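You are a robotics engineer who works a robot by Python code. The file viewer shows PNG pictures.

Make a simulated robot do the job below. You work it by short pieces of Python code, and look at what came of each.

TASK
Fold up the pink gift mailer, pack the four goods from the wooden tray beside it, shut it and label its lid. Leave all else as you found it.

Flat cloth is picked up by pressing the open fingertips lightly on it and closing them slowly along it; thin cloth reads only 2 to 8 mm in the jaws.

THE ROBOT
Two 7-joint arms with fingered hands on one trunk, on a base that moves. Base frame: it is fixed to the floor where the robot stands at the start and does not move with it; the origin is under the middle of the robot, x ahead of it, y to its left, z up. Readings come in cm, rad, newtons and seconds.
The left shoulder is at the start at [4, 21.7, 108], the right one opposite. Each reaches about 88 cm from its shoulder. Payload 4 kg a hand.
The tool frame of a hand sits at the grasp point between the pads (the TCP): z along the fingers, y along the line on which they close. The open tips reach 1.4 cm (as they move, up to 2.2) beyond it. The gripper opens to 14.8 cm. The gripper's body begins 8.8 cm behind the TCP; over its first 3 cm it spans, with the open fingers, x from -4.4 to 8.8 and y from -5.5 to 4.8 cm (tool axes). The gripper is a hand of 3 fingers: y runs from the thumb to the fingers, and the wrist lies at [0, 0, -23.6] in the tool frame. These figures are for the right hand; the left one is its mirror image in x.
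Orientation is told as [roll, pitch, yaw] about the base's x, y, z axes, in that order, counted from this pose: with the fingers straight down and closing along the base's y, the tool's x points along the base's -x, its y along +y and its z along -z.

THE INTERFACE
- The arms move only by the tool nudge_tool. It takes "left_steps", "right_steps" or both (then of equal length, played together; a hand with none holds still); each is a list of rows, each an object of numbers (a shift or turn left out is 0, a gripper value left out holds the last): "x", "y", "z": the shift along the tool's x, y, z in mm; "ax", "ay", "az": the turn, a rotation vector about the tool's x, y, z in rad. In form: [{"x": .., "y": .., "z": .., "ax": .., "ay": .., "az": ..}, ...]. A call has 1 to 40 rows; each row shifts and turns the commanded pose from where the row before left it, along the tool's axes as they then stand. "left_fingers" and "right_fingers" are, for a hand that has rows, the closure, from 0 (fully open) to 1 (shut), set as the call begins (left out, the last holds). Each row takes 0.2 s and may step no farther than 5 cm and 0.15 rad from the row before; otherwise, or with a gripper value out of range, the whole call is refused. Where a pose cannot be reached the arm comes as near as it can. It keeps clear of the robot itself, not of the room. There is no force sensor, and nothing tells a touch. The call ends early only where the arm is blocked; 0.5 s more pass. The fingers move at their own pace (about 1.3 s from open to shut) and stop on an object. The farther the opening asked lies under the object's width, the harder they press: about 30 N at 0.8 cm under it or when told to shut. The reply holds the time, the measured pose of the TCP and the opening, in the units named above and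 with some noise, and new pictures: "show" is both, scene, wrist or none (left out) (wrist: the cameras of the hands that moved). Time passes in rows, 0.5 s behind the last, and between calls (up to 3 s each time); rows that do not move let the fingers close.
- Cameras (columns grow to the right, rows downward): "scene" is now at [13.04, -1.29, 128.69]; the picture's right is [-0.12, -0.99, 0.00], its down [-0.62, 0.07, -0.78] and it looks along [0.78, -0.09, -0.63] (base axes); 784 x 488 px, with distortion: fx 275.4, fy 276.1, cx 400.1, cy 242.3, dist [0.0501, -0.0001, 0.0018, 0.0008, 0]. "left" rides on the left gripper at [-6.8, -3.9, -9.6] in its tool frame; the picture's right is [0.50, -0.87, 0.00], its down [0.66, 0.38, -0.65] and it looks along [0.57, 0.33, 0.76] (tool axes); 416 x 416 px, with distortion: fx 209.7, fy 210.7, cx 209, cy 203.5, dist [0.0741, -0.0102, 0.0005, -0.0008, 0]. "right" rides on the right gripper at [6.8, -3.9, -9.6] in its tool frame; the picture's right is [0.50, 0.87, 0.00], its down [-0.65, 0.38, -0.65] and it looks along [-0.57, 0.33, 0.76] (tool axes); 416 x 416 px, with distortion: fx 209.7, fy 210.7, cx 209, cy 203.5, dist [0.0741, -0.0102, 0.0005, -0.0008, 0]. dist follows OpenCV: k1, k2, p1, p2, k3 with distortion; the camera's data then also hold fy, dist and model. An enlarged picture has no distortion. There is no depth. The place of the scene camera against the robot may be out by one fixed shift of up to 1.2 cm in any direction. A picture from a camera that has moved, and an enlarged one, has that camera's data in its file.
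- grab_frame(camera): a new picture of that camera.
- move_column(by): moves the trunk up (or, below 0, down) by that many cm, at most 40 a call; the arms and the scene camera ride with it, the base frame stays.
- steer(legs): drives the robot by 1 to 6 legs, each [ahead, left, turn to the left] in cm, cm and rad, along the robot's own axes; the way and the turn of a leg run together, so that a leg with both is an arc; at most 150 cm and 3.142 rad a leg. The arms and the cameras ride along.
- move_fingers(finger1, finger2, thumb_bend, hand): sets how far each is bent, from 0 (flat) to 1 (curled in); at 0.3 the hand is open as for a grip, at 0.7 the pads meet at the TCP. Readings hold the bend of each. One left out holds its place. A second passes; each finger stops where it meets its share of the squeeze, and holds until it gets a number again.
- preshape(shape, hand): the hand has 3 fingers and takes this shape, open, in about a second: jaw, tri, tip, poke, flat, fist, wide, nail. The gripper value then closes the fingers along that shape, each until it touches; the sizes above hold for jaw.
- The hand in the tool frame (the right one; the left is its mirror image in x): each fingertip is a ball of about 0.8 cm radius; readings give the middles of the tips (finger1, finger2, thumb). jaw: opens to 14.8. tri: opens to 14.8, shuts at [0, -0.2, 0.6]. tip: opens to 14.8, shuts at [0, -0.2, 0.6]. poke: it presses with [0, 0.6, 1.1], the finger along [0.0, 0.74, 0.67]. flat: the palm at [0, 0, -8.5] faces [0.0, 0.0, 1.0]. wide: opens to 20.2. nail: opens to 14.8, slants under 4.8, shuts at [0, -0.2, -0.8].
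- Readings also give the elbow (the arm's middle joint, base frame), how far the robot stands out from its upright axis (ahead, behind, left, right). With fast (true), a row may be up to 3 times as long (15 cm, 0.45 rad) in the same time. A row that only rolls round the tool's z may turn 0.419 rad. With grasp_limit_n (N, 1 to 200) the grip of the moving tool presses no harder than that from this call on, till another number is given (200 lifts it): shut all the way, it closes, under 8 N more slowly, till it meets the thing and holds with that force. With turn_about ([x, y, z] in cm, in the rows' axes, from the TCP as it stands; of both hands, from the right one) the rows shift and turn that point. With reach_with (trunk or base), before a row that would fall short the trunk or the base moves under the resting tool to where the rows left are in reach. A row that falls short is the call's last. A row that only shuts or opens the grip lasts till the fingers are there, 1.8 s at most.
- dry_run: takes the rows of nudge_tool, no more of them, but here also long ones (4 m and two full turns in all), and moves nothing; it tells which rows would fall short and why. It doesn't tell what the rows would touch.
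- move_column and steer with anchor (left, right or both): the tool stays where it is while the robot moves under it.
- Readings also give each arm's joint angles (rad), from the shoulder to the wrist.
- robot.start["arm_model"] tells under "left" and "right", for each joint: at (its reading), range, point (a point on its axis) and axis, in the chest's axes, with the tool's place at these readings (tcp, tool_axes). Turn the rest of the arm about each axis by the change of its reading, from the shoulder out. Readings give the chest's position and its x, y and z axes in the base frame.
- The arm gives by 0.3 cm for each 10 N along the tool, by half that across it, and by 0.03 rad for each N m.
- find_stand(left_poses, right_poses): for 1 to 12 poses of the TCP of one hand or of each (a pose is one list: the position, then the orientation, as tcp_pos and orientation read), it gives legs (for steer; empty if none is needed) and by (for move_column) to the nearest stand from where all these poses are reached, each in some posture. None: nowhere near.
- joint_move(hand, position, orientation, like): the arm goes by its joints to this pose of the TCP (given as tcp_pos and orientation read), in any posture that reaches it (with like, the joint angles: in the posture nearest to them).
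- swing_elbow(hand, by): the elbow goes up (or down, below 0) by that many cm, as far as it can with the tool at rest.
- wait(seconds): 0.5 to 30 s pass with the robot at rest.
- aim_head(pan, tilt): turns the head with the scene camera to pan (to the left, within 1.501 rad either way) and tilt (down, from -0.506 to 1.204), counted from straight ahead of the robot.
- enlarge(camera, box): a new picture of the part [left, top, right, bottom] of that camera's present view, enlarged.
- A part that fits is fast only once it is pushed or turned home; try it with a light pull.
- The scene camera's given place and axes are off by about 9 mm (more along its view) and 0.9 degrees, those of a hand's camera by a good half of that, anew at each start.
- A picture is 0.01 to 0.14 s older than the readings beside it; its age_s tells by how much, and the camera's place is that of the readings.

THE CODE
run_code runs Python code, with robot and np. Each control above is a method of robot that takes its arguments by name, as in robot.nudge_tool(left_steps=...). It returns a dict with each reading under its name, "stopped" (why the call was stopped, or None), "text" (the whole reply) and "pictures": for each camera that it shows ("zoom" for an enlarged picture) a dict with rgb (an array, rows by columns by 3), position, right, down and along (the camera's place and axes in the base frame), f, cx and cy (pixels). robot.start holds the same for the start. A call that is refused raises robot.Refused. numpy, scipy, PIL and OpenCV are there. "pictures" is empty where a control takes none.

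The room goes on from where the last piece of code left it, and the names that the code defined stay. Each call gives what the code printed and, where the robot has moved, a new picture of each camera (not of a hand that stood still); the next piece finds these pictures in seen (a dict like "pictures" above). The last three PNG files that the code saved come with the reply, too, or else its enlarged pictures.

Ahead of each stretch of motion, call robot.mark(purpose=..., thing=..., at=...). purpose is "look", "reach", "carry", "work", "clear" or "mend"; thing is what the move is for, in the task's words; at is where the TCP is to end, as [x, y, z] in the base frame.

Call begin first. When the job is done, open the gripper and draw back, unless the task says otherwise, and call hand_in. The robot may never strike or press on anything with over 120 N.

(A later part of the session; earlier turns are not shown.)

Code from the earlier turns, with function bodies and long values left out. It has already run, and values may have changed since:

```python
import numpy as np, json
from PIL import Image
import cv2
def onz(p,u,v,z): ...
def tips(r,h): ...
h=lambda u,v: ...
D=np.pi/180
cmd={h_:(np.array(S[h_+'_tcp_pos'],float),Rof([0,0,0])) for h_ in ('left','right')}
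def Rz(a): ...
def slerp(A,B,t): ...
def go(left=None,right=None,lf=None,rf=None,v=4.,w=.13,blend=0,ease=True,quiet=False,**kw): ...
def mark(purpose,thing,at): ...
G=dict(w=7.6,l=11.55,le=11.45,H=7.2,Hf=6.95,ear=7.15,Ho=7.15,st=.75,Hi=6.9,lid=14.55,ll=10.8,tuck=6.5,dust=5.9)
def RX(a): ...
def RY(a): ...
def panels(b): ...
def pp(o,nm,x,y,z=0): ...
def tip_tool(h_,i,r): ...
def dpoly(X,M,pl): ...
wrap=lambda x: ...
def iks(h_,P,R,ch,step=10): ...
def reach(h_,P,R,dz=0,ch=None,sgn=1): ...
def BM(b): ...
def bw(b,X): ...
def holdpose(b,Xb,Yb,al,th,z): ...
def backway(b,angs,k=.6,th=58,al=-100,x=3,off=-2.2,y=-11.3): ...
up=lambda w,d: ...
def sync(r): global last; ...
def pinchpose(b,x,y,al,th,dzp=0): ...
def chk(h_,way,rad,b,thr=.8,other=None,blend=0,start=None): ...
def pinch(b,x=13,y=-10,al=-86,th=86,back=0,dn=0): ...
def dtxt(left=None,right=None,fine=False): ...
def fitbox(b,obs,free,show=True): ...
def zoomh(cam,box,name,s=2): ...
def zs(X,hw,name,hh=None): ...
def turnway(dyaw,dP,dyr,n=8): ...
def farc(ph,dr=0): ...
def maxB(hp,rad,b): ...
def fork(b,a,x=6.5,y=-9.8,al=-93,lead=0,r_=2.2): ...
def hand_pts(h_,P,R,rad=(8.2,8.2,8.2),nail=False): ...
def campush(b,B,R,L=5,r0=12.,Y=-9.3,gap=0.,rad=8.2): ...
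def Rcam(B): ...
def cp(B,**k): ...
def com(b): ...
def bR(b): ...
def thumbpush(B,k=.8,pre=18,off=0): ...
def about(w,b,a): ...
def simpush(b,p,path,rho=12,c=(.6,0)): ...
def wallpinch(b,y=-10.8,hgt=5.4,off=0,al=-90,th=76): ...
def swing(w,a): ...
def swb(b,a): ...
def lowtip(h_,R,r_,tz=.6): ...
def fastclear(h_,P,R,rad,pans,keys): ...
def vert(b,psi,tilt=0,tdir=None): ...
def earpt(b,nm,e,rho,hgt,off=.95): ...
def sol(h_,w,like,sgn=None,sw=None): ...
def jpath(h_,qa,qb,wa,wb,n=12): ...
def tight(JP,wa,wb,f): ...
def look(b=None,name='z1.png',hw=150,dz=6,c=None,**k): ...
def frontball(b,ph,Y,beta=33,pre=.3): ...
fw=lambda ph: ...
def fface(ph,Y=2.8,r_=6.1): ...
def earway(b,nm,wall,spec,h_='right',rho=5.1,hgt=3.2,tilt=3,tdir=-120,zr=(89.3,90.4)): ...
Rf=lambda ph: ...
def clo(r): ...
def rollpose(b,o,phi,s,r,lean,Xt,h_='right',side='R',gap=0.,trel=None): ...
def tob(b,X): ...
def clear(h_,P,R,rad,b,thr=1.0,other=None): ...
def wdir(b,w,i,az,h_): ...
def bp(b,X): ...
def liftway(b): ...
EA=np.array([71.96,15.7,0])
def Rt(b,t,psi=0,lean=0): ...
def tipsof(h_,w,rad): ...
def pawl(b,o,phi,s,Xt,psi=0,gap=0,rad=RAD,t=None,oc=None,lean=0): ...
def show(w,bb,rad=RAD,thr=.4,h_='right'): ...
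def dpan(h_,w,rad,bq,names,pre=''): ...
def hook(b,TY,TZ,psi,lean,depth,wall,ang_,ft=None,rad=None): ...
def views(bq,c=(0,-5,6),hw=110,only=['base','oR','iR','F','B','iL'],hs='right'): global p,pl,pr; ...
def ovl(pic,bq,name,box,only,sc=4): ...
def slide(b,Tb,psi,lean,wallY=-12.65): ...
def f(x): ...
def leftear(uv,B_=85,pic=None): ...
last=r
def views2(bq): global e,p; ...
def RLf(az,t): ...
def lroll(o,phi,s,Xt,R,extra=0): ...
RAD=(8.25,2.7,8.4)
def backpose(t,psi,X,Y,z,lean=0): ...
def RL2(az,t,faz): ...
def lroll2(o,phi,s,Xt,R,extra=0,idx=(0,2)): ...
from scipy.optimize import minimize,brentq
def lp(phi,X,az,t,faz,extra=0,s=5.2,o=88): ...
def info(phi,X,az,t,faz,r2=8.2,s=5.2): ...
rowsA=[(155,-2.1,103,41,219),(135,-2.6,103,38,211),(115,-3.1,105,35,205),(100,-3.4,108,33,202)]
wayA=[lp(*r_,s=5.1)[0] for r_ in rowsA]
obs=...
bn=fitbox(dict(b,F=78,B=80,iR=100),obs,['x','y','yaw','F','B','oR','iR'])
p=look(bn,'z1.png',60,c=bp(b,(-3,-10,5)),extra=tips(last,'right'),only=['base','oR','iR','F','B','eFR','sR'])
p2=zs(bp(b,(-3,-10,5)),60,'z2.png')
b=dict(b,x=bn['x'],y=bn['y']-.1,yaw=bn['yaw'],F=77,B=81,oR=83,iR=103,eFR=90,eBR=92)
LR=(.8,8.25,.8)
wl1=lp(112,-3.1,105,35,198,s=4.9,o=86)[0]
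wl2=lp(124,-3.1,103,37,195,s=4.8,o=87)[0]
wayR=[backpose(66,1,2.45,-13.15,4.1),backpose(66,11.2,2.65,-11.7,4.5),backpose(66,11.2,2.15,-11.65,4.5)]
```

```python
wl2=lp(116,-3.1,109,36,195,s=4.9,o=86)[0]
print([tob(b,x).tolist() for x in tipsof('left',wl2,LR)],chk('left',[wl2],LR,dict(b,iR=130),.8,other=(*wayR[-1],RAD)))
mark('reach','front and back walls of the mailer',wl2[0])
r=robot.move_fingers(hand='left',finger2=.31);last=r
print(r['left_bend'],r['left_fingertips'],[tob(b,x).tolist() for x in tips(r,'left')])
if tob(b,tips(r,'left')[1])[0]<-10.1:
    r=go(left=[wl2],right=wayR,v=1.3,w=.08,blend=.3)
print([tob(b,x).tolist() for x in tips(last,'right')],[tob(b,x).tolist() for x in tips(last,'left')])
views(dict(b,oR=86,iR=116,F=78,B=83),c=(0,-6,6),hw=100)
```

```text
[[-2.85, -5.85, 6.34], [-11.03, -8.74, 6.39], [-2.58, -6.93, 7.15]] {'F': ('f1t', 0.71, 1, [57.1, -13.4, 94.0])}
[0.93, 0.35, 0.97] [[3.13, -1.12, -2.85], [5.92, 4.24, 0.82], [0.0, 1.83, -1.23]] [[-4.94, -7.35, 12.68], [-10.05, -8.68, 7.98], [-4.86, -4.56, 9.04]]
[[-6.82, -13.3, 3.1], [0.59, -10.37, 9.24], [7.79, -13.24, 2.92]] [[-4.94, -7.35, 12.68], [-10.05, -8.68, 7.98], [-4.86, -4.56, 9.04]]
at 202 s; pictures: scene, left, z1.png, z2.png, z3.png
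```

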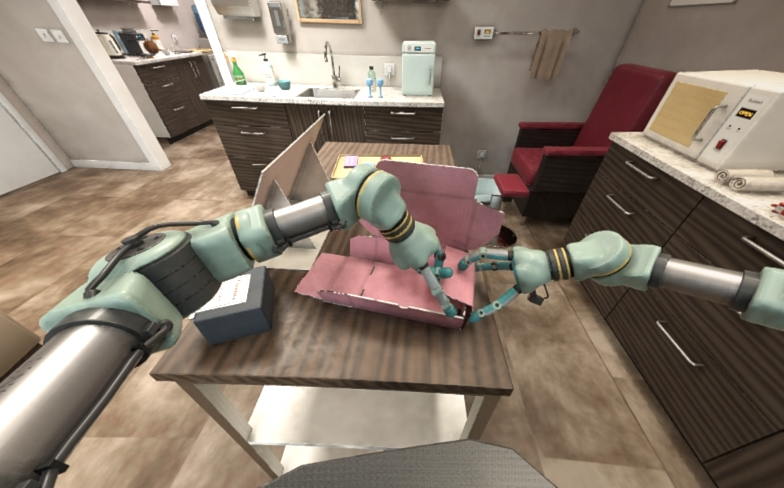

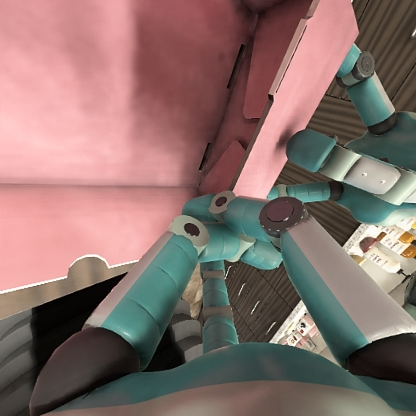

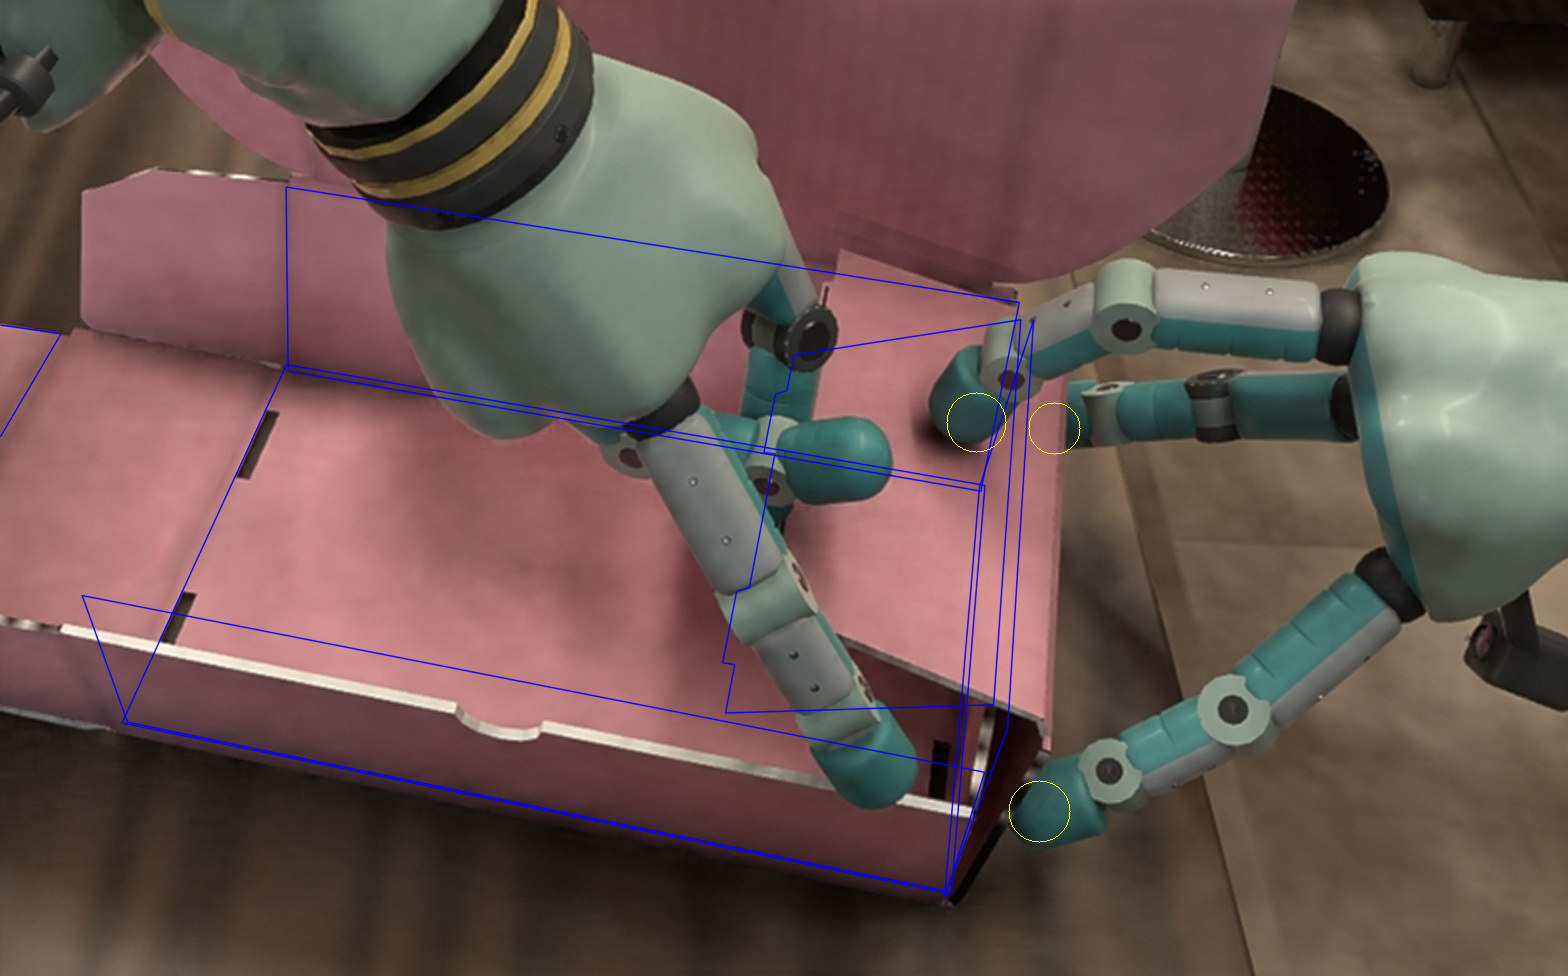

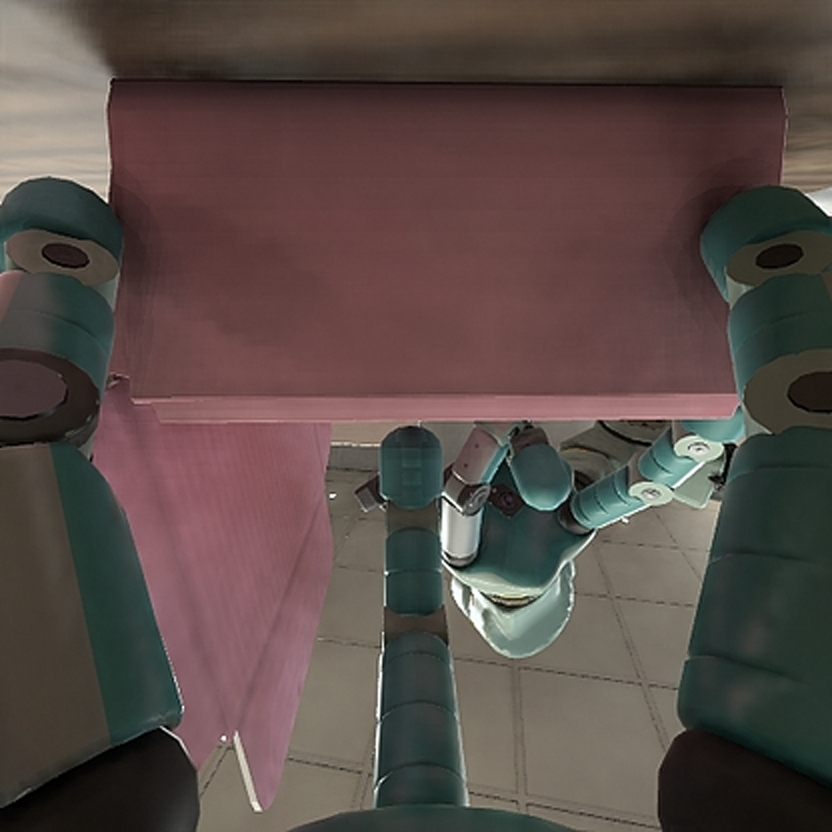

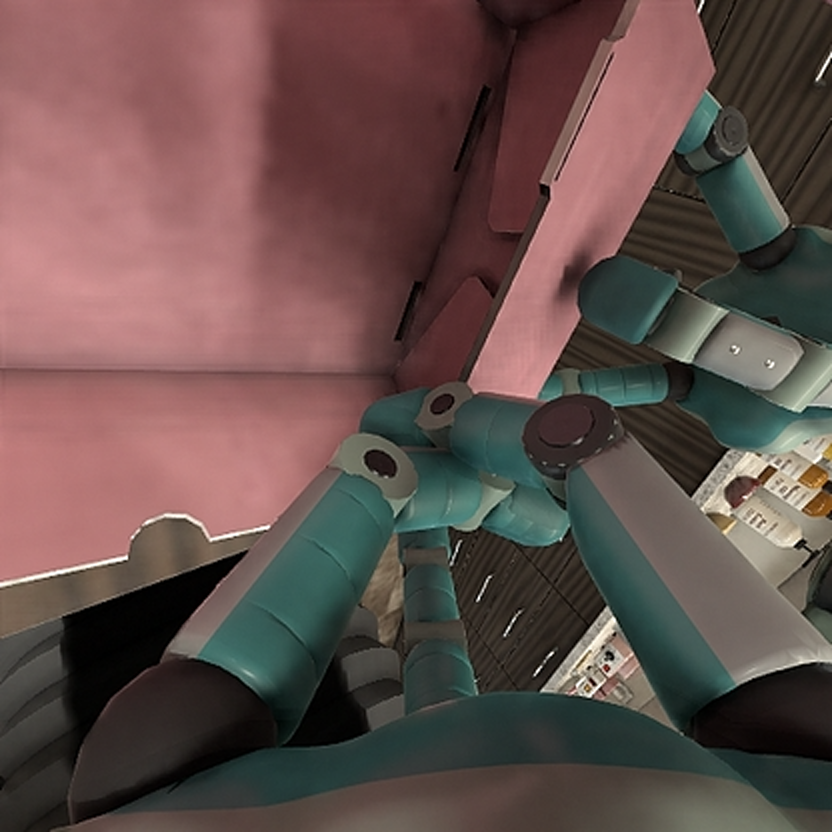

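```python
obs=[(p,'F',G['Hf'],G['le'],h(973,815),0),(p,'F',G['Hf'],-G['le'],h(62,630),0),(p,'F',0,G['le'],h(945,905),-.15),(p,'F',0,-G['le'],h(108,728),-.15),
(p,'B',G['H'],G['le'],h(288,180),0),(p,'base',G['w'],G['l'],h(283,366),.15),(p,'oL',G['Ho'],-7.7,h(73,331),.15),
(p,'iR',G['Hi'],7.03,h(840,250),-.15),(p,'iR',0,-7.3,h(1036,717),-.15),(p,'oR',G['Ho'],-7.7,h(1050,748),-.15)]
bn=fitbox(dict(b,F=74,B=78,iR=95),obs,['x','y','yaw','F','B','oR','iR'])
print(tob(b,[bn['x'],bn['y'],bn['z']]))
O=panels(bn);print([tob(b,pp(O,'iR',s,-3,-.15)).tolist() for s in (0,2,4,5,6.9)])
for i,x in enumerate(tips(last,'left')): print(i,dpoly(np.array([x]),*O['iR']),dpoly(np.array([x]),*O['F']))
print(dpoly(np.array([tips(last,'right')[1]]),*O['iR']))
p=look(bn,'z1.png',70,c=bp(b,(-1,-8,7)),extra=list(tips(last,'right'))+list(tips(last,'left')),only=['base','oR','iR','F','B'])
print(last['left_bend'])
```

```text
{'x': 62.12, 'y': -8.64, 'yaw': -21.04, 'F': 71.81, 'B': 79.11, 'oR': 77.61, 'iR': 88.47} res [-1.  -0.2 -1.  -0.3 -3.9  1.5  3.6  3.1 -0.6 -0.4 -1.   0.2  4.  -0.1 -2.4 -1.2  1.2 -2.6  1.6  1.2]
[-0.19  0.16  0.  ]
[[-3.25, -12.55, 7.77], [-3.24, -10.61, 8.25], [-3.23, -8.67, 8.73], [-3.23, -7.7, 8.97], [-3.22, -5.85, 9.43]]
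0 [3.524] [7.729]
1 [2.576] [1.087]
2 [0.82] [5.575]
[0.904]
[0.93, 0.35, 0.97]
at 202 s; pictures: z1.png
```

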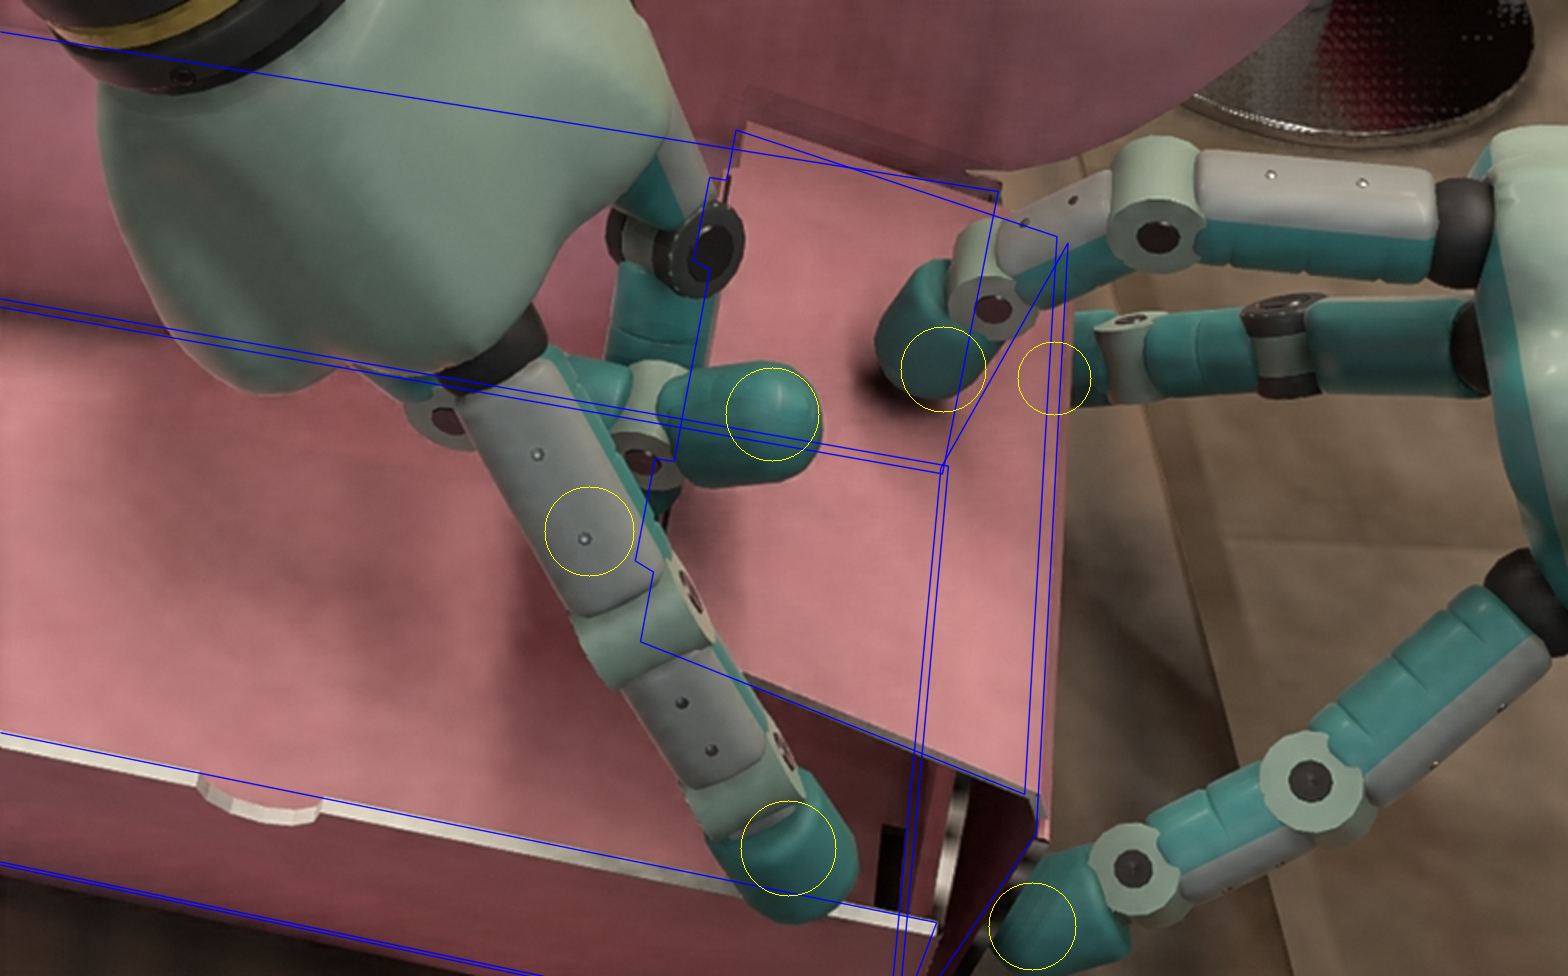

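```python
P0,R0_=cmd['left'];Bm=bR(b)
Rl=RL2(108,34,199)
way=[(P0+Bm@[0,.55,.9],R0_),(P0+Bm@[0,.3,2.2],slerp(R0_,Rl,.5)),(P0+Bm@[-.1,-1.0,2.55],Rl)]
for w in way: print([tob(b,x).tolist() for x in tipsof('left',w,LR)],clear('left',*w,LR,bn,.8,other=(*cmd['right'],RAD)))
print(dtxt(left=way,fine=True))
mark('mend','right inner wall of the mailer',way[-1][0])
r=go(left=way,v=1.3,w=.08,blend=.4)
r=robot.move_fingers(hand='left',finger1=.68,finger2=.3,thumb_bend=.68);last=r
print(r['left_bend'],r['left_fingertips'],[tob(b,x).tolist() for x in tips(r,'left')])
views(bn,c=(0,-6,6),hw=100)
```

```text
[[-2.9, -5.08, 8.68], [-10.66, -8.91, 9.38], [-2.43, -6.15, 9.43]] {'iR': ('f2t', -0.73)}
[[-2.88, -5.34, 9.98], [-10.76, -8.93, 10.57], [-2.45, -6.42, 10.74]] {'iR': ('f0t', -0.31)}
[[-2.95, -6.66, 10.33], [-10.95, -9.99, 10.8], [-2.57, -7.74, 11.11]] {'iR': ('f0t', 0.27)}
every row is in reach
left tcp [ 56.76 -14.32  97.47] err [ 0.035 -0.058 -0.052] rot [ 0.002 -0.012 -0.002] gap 3.08 bend [0.93, 0.31, 0.98]
   tips [[54.58, -14.76, 101.24], [48.79, -14.34, 96.97], [55.92, -12.29, 97.61]] q [1.454, 0.157, -1.339, 1.487, -1.941, 1.428, -0.208]
[0.79, 0.3, 0.67] [[1.0, -0.31, -0.53], [7.16, 4.09, 0.6], [0.0, -0.93, 0.24]] [[-3.76, -7.61, 12.04], [-10.89, -10.05, 10.67], [-2.5, -7.67, 11.42]]
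at 205 s; pictures: scene, right, left, z1.png, z2.png, z3.png
```

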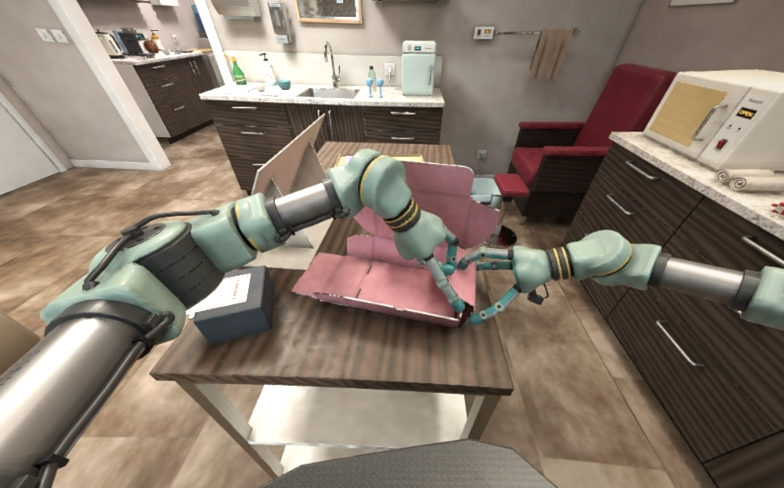

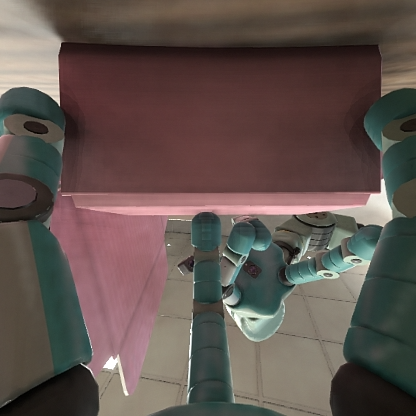

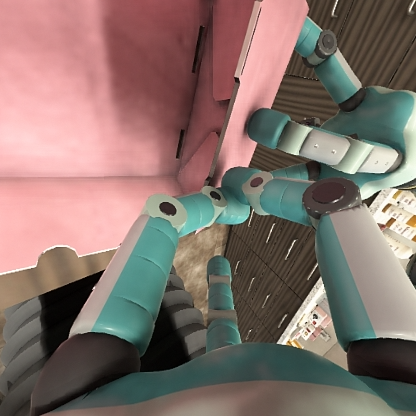

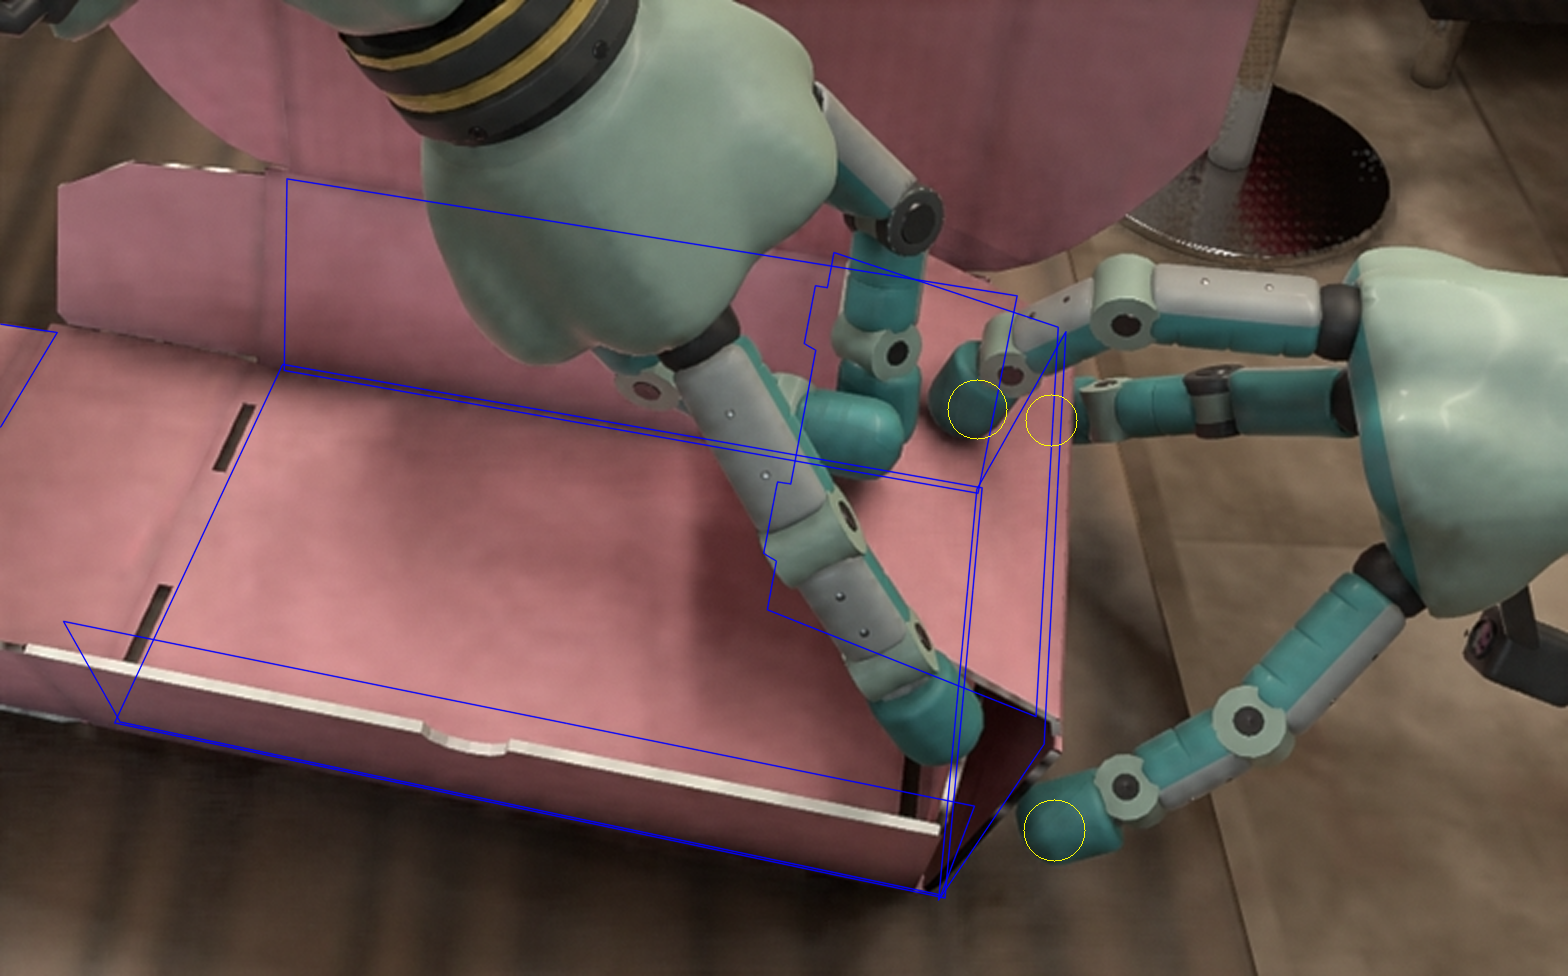

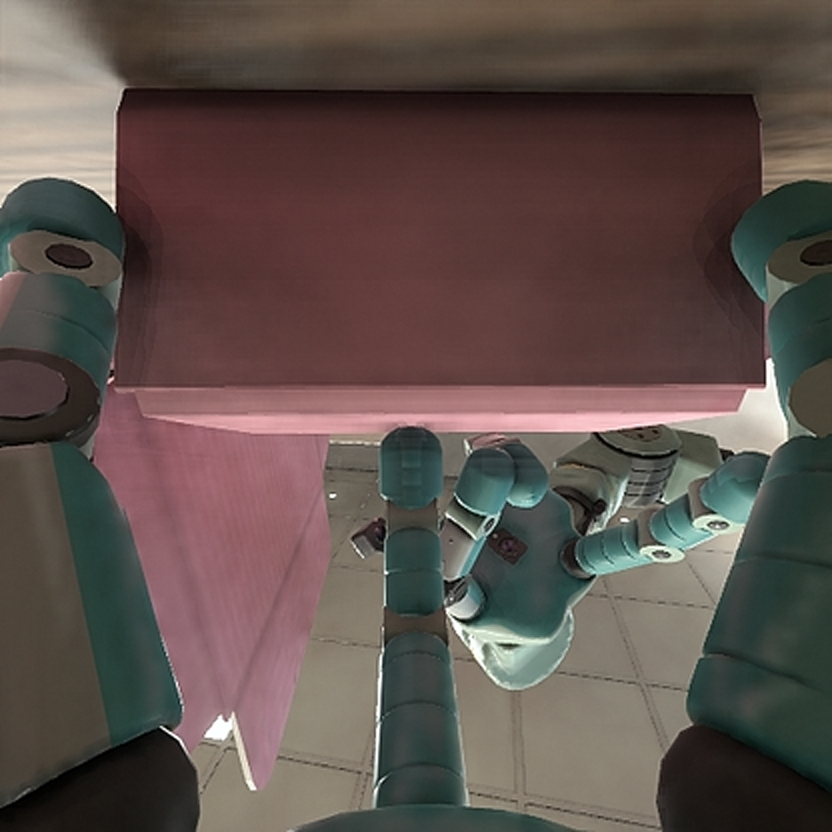

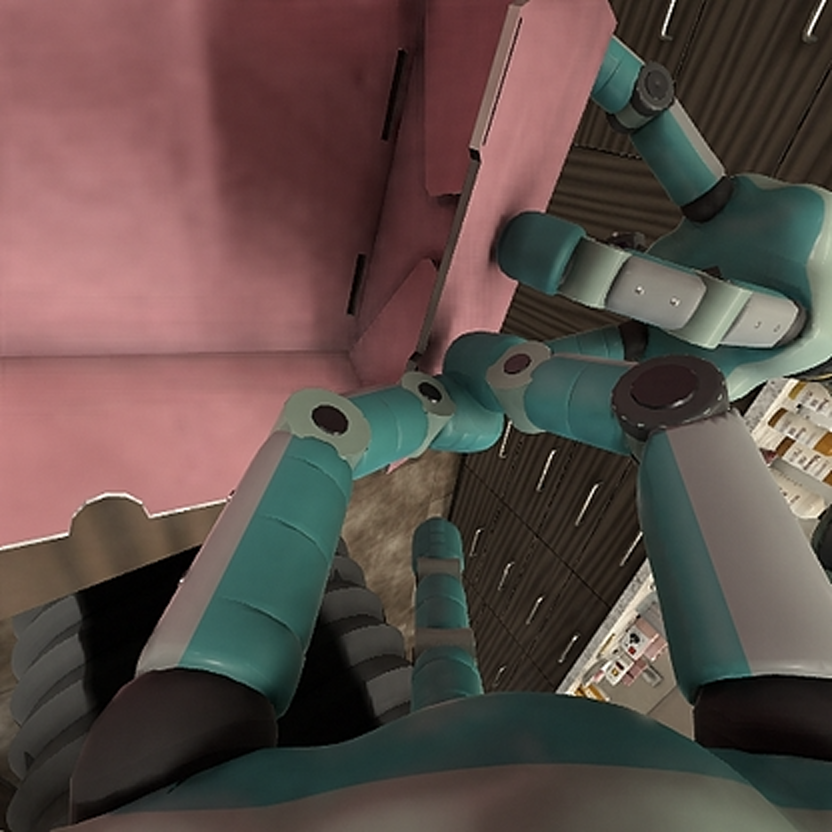

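```python
obs=[(p,'F',G['Hf'],G['le'],h(940,830),0),(p,'F',G['Hf'],-G['le'],h(25,650),0),(p,'F',0,G['le'],h(922,893),-.15),(p,'F',0,-G['le'],h(82,722),-.15),
(p,'B',G['H'],G['le'],h(264,172),0),(p,'base',G['w'],G['l'],h(258,360),.15),(p,'oL',G['Ho'],-7.7,h(50,324),.15),
(p,'iR',0,-7.3,h(1052,716),-.15),(p,'oR',G['Ho'],-7.7,h(1063,750),-.15)]
bn=fitbox(dict(b,F=68,B=78,iR=85,oR=72),obs,['x','y','yaw','F','B','oR'])
print(tob(b,[bn['x'],bn['y'],bn['z']]))
bn['iR']=brentq(lambda a:dpoly(np.array([tips(last,'right')[1]]),*panels(dict(bn,iR=a))['iR'])[0]-.9,80,120);print(bn['iR'])
O=panels(bn);print([tob(b,pp(O,'iR',s,-3,-.15)).tolist() for s in (0,2,4,5,6.9)])
print([tob(bn,x).tolist() for x in tips(last,'right')],last['right_bend'])
p=look(bn,'z1.png',70,c=bp(b,(-1,-8,7)),extra=list(tips(last,'right'))+list(tips(last,'left')),only=['base','oR','iR','F','B'])
p2=look(bn,'z2.png',60,c=bp(b,(0,26,0)),only=['oL','iL'])
```

```text
{'x': 62.47, 'y': -7.9, 'yaw': -20.47, 'F': 65.91, 'B': 77.63, 'oR': 69.67} res [-0.3  0.  -0.1 -0.2 -5.4  0.7  4.5  3.  -0.9 -0.7 -0.9  0.3  3.   1.1  1.  -2.2 -0.3  0.3]
[-0.13  0.98  0.  ]
89.42885858589145
[[-3.06, -12.82, 7.53], [-3.07, -10.95, 8.24], [-3.08, -9.08, 8.95], [-3.08, -8.15, 9.31], [-3.09, -6.37, 9.99]]
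[[-7.3, -14.59, 3.06], [0.82, -11.26, 9.45], [7.97, -14.09, 3.01]] [0.24, 0.6, 0.31]
at 205 s; pictures: z1.png, z2.png
```

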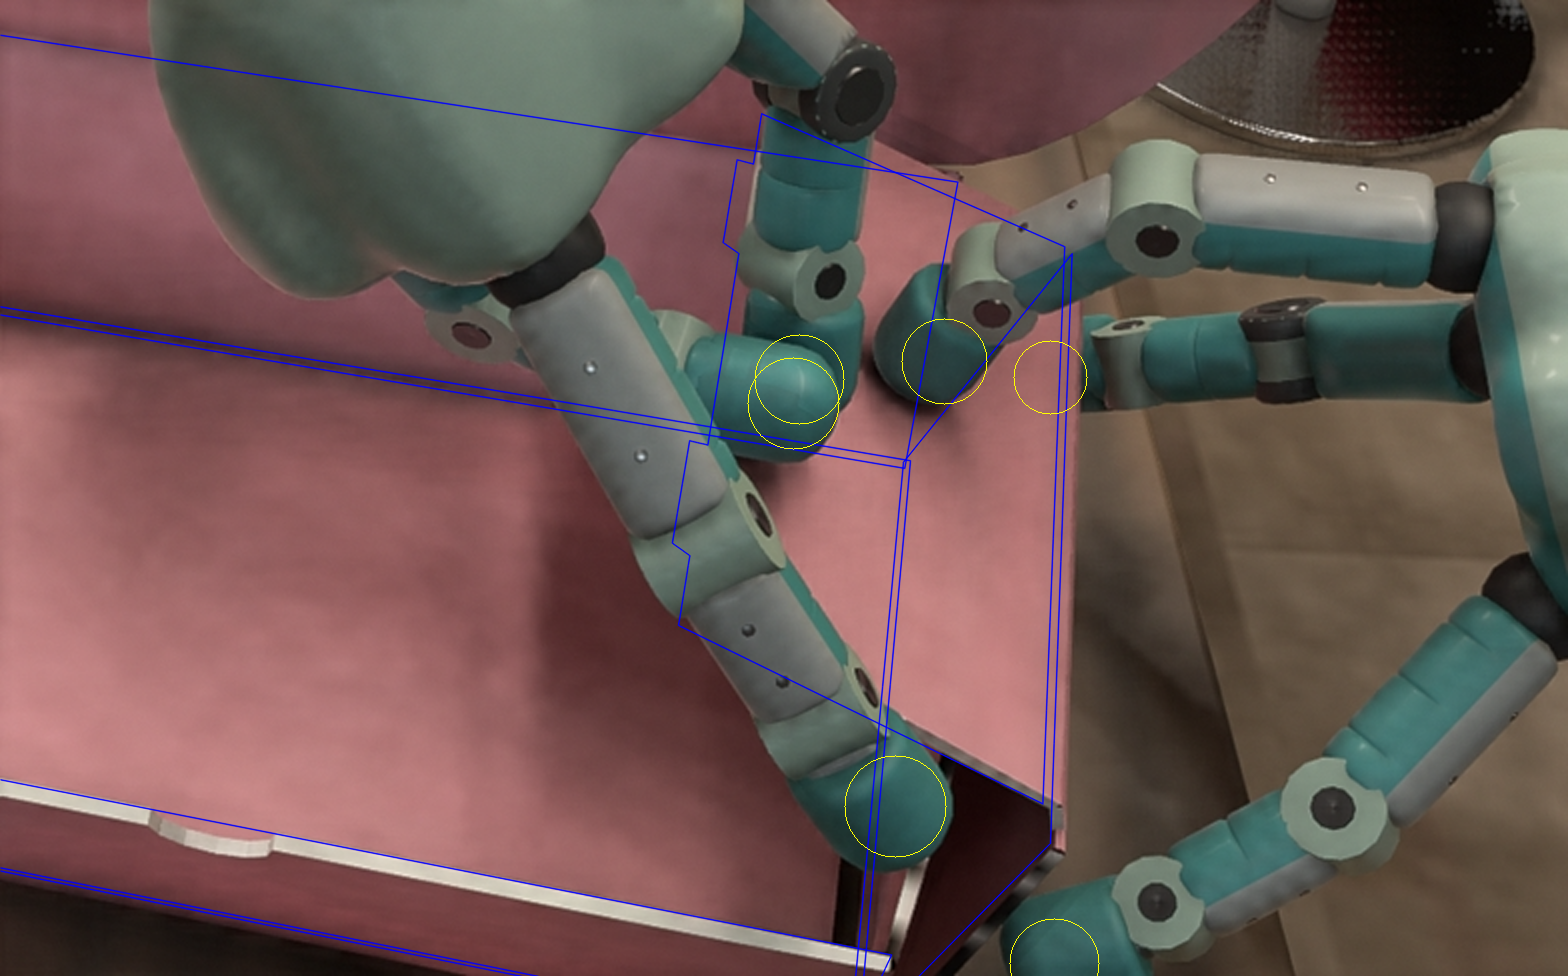

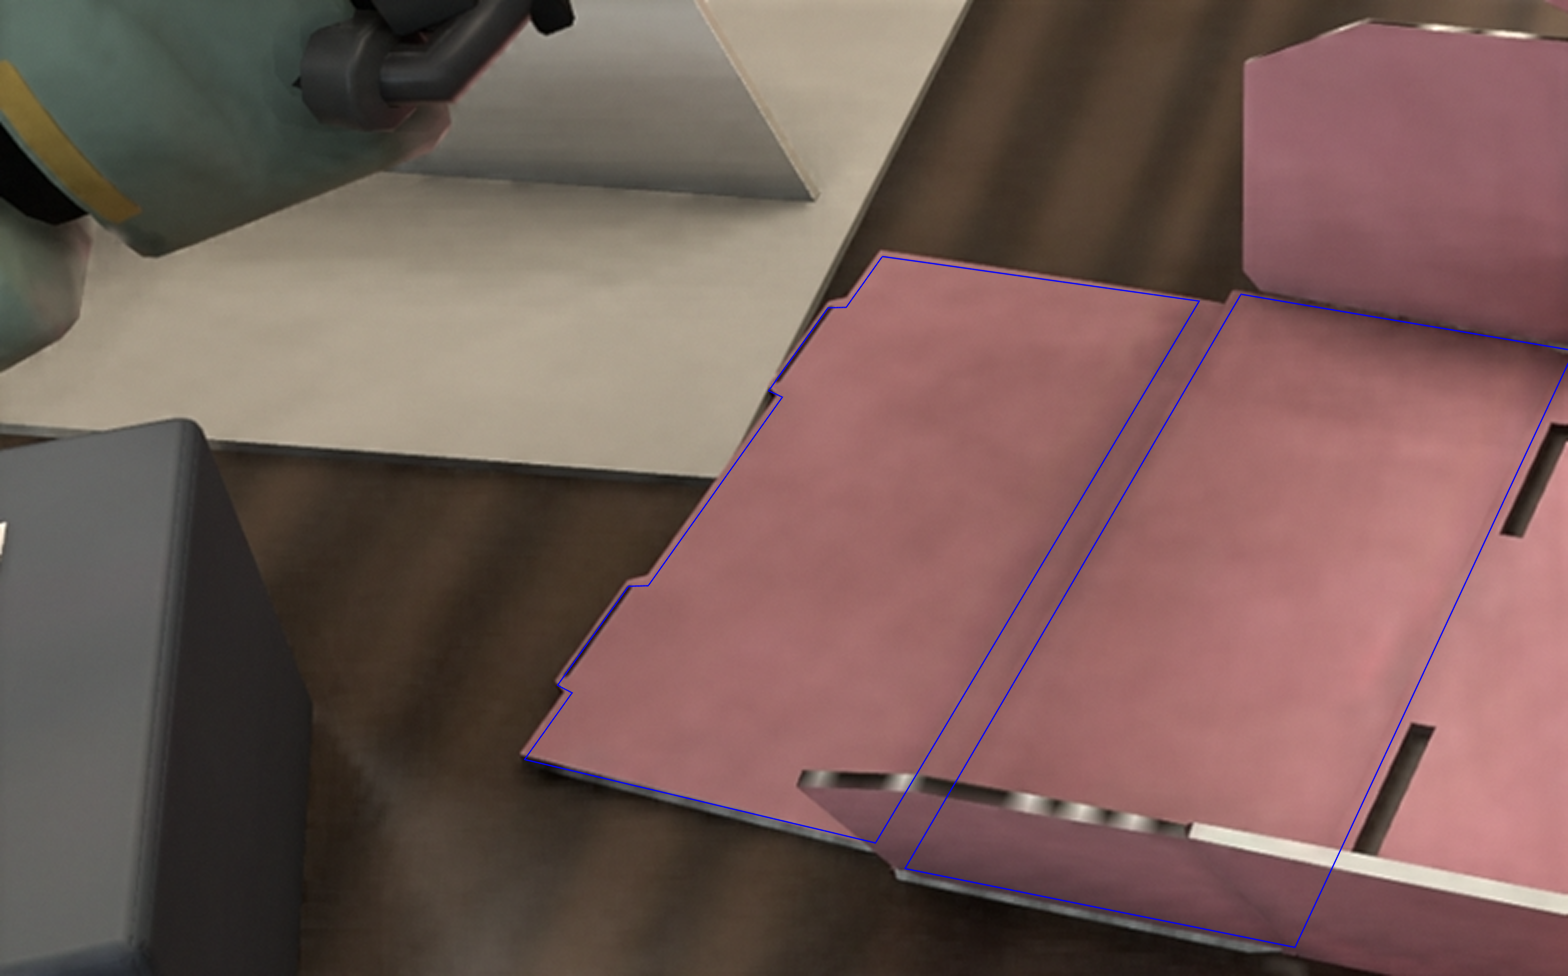

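```python
print('easel corner',onz(p2,*h(722,480),86.4),onz(p2,*h(968,2),86.4),EA)
def lq(lam,tau,faz):
    Q=RY(-lam)@RX(-tau);return wdir(b,Q@[0,0,1],1,Q@[np.cos(faz*D),np.sin(faz*D),0],'left')
print(RY(-30)@RX(-20)@[0,0,1])
LR=(1.3,5.9,1.3)
def lpose(bq,s,R,X=None,Fa=None,extra=0,rad=None):
    rad=rad or LR;O=panels(bq);n=-O['iR'][0][:3,2]
    tp=np.array([R@tip_tool('left',i,rad[i]) for i in (0,2)]);k=(tp@n).argmin()
    mk=lambda X:(pp(O,'iR',s,X,-.15)+n*(.8-extra)-tp[k],R)
    if X is None:
        X=-7.
        while dpan('left',mk(X),rad,dict(bq,F=Fa),['F'],'f1')>0 or X<-6.99:
            X+=.03
            if X>3: break
    return mk(X),X
bs=lambda dy,**k:dict(b,x=b['x']+(bR(b)@[0,dy,0])[0],y=b['y']+(bR(b)@[0,dy,0])[1],**k)
st=[(dict(bn),5.0,(50,14,192),-.3,86),(bs(.7,oR=76,iR=96,B=78),5.0,(40,20,192),0,86),(bs(.4,oR=82,iR=103,B=79),5.0,(29,27,192),0,87),(bs(0,oR=87,iR=125,B=88),4.9,(18,35,193),0,88),(bs(0,oR=88,iR=155,B=88),4.8,(12,40,194),0,88),(bs(0,oR=89,iR=180,B=88),4.8,(10,43,194),0,88)]
for bq,s,o_,ex,Fa in st:
    w,X=lpose(bq,s,lq(*o_),Fa=Fa,extra=ex)
    print(round(X,2),tob(b,w[0]),[tob(b,x).tolist() for x in tipsof('left',w,LR)],clear('left',*w,LR,dict(bq,F=Fa),.7,other=(*cmd['right'],RAD)))
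    print('    ',dtxt(left=[w]))
```

```text
easel corner [71.956 16.731 86.4  ] [87.053 13.295 86.4  ] [71.96 15.7   0.  ]
[-0.47   0.342  0.814]
-4.51 [-5.52 -9.6  10.6 ] [[-4.59, -8.55, 10.34], [-9.01, -10.94, 5.99], [-4.7, -10.69, 11.04]] {'F': ('f1t', -0.01), 'eFR': ('f1t', -0.01), 'iR': ('f0t', 0.3)}
     every row is in reach
-3.76 [-4.7  -8.3   9.69] [[-3.76, -7.34, 9.2], [-9.03, -9.66, 5.87], [-3.89, -9.41, 10.07]] {'F': ('f1t', -0.01), 'eFR': ('f1t', 0.49), 'iR': ('f0t', 0.0)}
     every row is in reach
-3.01 [-3.89 -7.39  8.9 ] [[-3.01, -6.57, 8.14], [-8.95, -8.76, 6.12], [-3.09, -8.53, 9.24]] {'F': ('f1t', -0.0), 'iR': ('f0t', 0.0)}
     every row is in reach
-2.5 [-3.23 -7.29  6.76] [[-2.5, -6.62, 5.73], [-8.78, -8.72, 5.24], [-2.41, -8.42, 7.08]] {'F': ('f1t', -0.03), 'iR': ('f0t', 0.0)}
     every row is in reach
-2.14 [-2.99 -6.95  3.16] [[-2.38, -6.37, 2.0], [-8.69, -8.42, 2.42], [-2.14, -8.05, 3.49]] {'F': ('f1t', -0.03), 'iR': ('f2t', 0.0), 'lid': ('cam', 0.67)}
     every row is in reach
-2.8 [-3.65 -8.8   2.03] [[-3.08, -8.29, 0.82], [-9.39, -10.25, 1.56], [-2.8, -9.89, 2.38]] {'base': ('f0t', -0.13), 'F': ('f1p', -0.0), 'eFR': ('f2t', 0.61), 'iR': ('f2t', 0.0), 'table': ('f0t', 0.22)}
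     every row is in reach
at 205 s; pictures: scene
```

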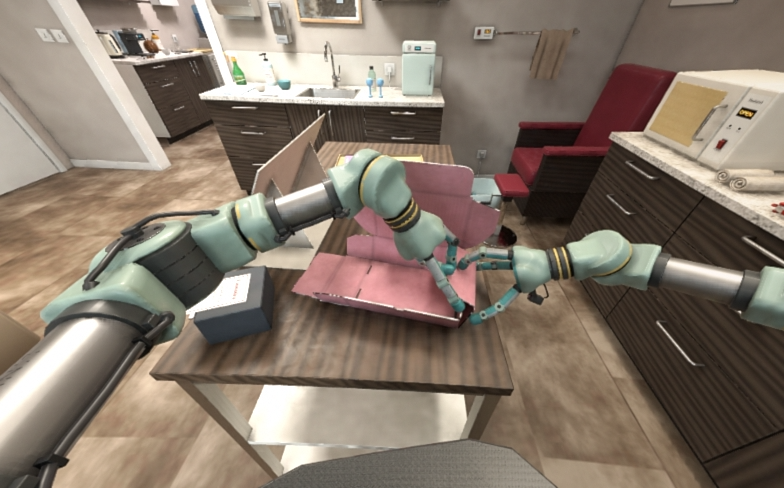

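```python
EA=np.array([71.96,16.73,0.]);ER=Rz(np.degrees(np.arctan2(13.3-16.73,87.05-71.96)))
LR=(.5,5.9,1.7)
R1=lq(48,15,176);w1,X1=lpose(bn,5.5,R1,Fa=85,extra=-.35);print(X1,tob(b,w1[0]),[tob(b,x).tolist() for x in tipsof('left',w1,LR)])
w0=(w1[0]+bR(b)@[-2.55,0,.35],R1)
wv=(bp(b,(-5.6,-7.9,11.9)),lq(24,26,190))
cur=((-1.05,-.53),8.25,.93)
print([tob(b,x).tolist() for x in tipsof('left',w0,LR)],[tob(b,x).tolist() for x in tipsof('left',w0,(1,8.25,1))])
print(chk('left',[wv,w0],(.5,8.25,.93),bn,.8,other=(*cmd['right'],RAD),blend=.8));print(clear('left',*w0,LR,bn,.8))
print(dtxt(left=[wv,w0],fine=True))
```

```text
-5.019999999999984 [-5.8  -8.35 10.82] [[-5.1, -8.1, 10.56], [-9.23, -8.1, 5.98], [-5.16, -9.98, 11.25]]
[[-7.65, -8.1, 10.91], [-11.78, -8.1, 6.33], [-7.71, -9.98, 11.6]] [[-7.39, -7.7, 11.05], [-13.32, -7.95, 4.56], [-7.8, -9.37, 11.26]]
{'iR': ('f0t', -0.0, 0, [56.4, -14.3, 97.6])}
{'F': ('f1t', 0.18), 'iR': ('f0t', 0.74)}
every row is in reach
at 205 s; pictures: scene
```

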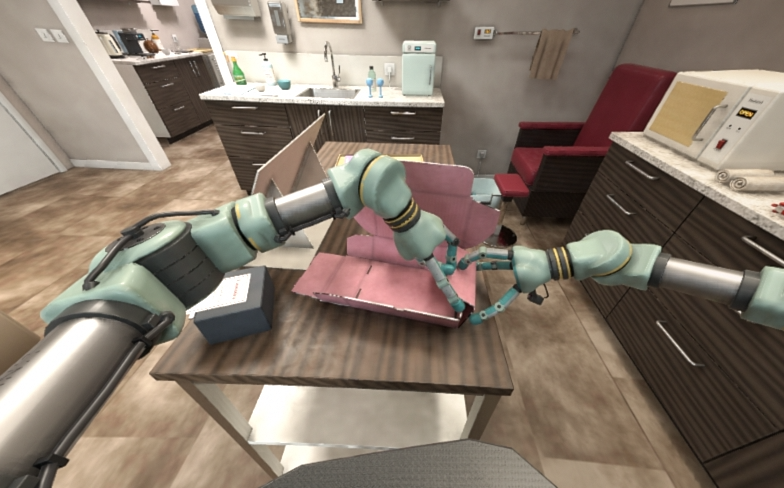

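```python
w0=(w1[0]+bR(b)@[-2.6,0,.1],R1)
mark('mend','front wall of the mailer',w0[0])
r=go(left=[wv,w0],v=2.5,w=.14,blend=.8)
r=robot.move_fingers(hand='left',finger1=.70,finger2=.424,thumb_bend=.635);last=r
print(r['left_bend'],r['left_fingertips'],[tob(b,x).tolist() for x in tips(r,'left')])
print([tob(b,x).tolist() for x in tips(r,'right')],r['right_bend'])
views(bn,c=(-2,-6,6),hw=100)
```

```text
left tcp [ 51.37 -13.62  97.28] err [-0.058  0.063  0.064] rot [ 0.008 -0.001 -0.005] gap 1.3 bend [0.62, 0.3, 0.68]
   tips [[53.45, -13.09, 96.89], [46.87, -11.44, 90.7], [51.53, -15.0, 97.53]] q [1.984, 0.024, -2.087, 2.173, -2.864, 1.161, 0.74]
[0.67, 0.42, 0.63] [[-1.02, 0.48, 0.77], [5.28, 2.95, 0.62], [0.04, -2.09, 0.58]] [[-7.26, -7.69, 10.84], [-12.0, -8.11, 6.02], [-7.83, -10.32, 11.55]]
[[-6.6, -13.16, 3.17], [0.78, -10.24, 9.43], [7.91, -13.11, 2.99]] [0.3, 0.6, 0.31]
at 209 s; pictures: scene, right, left, z1.png, z2.png, z3.png
```

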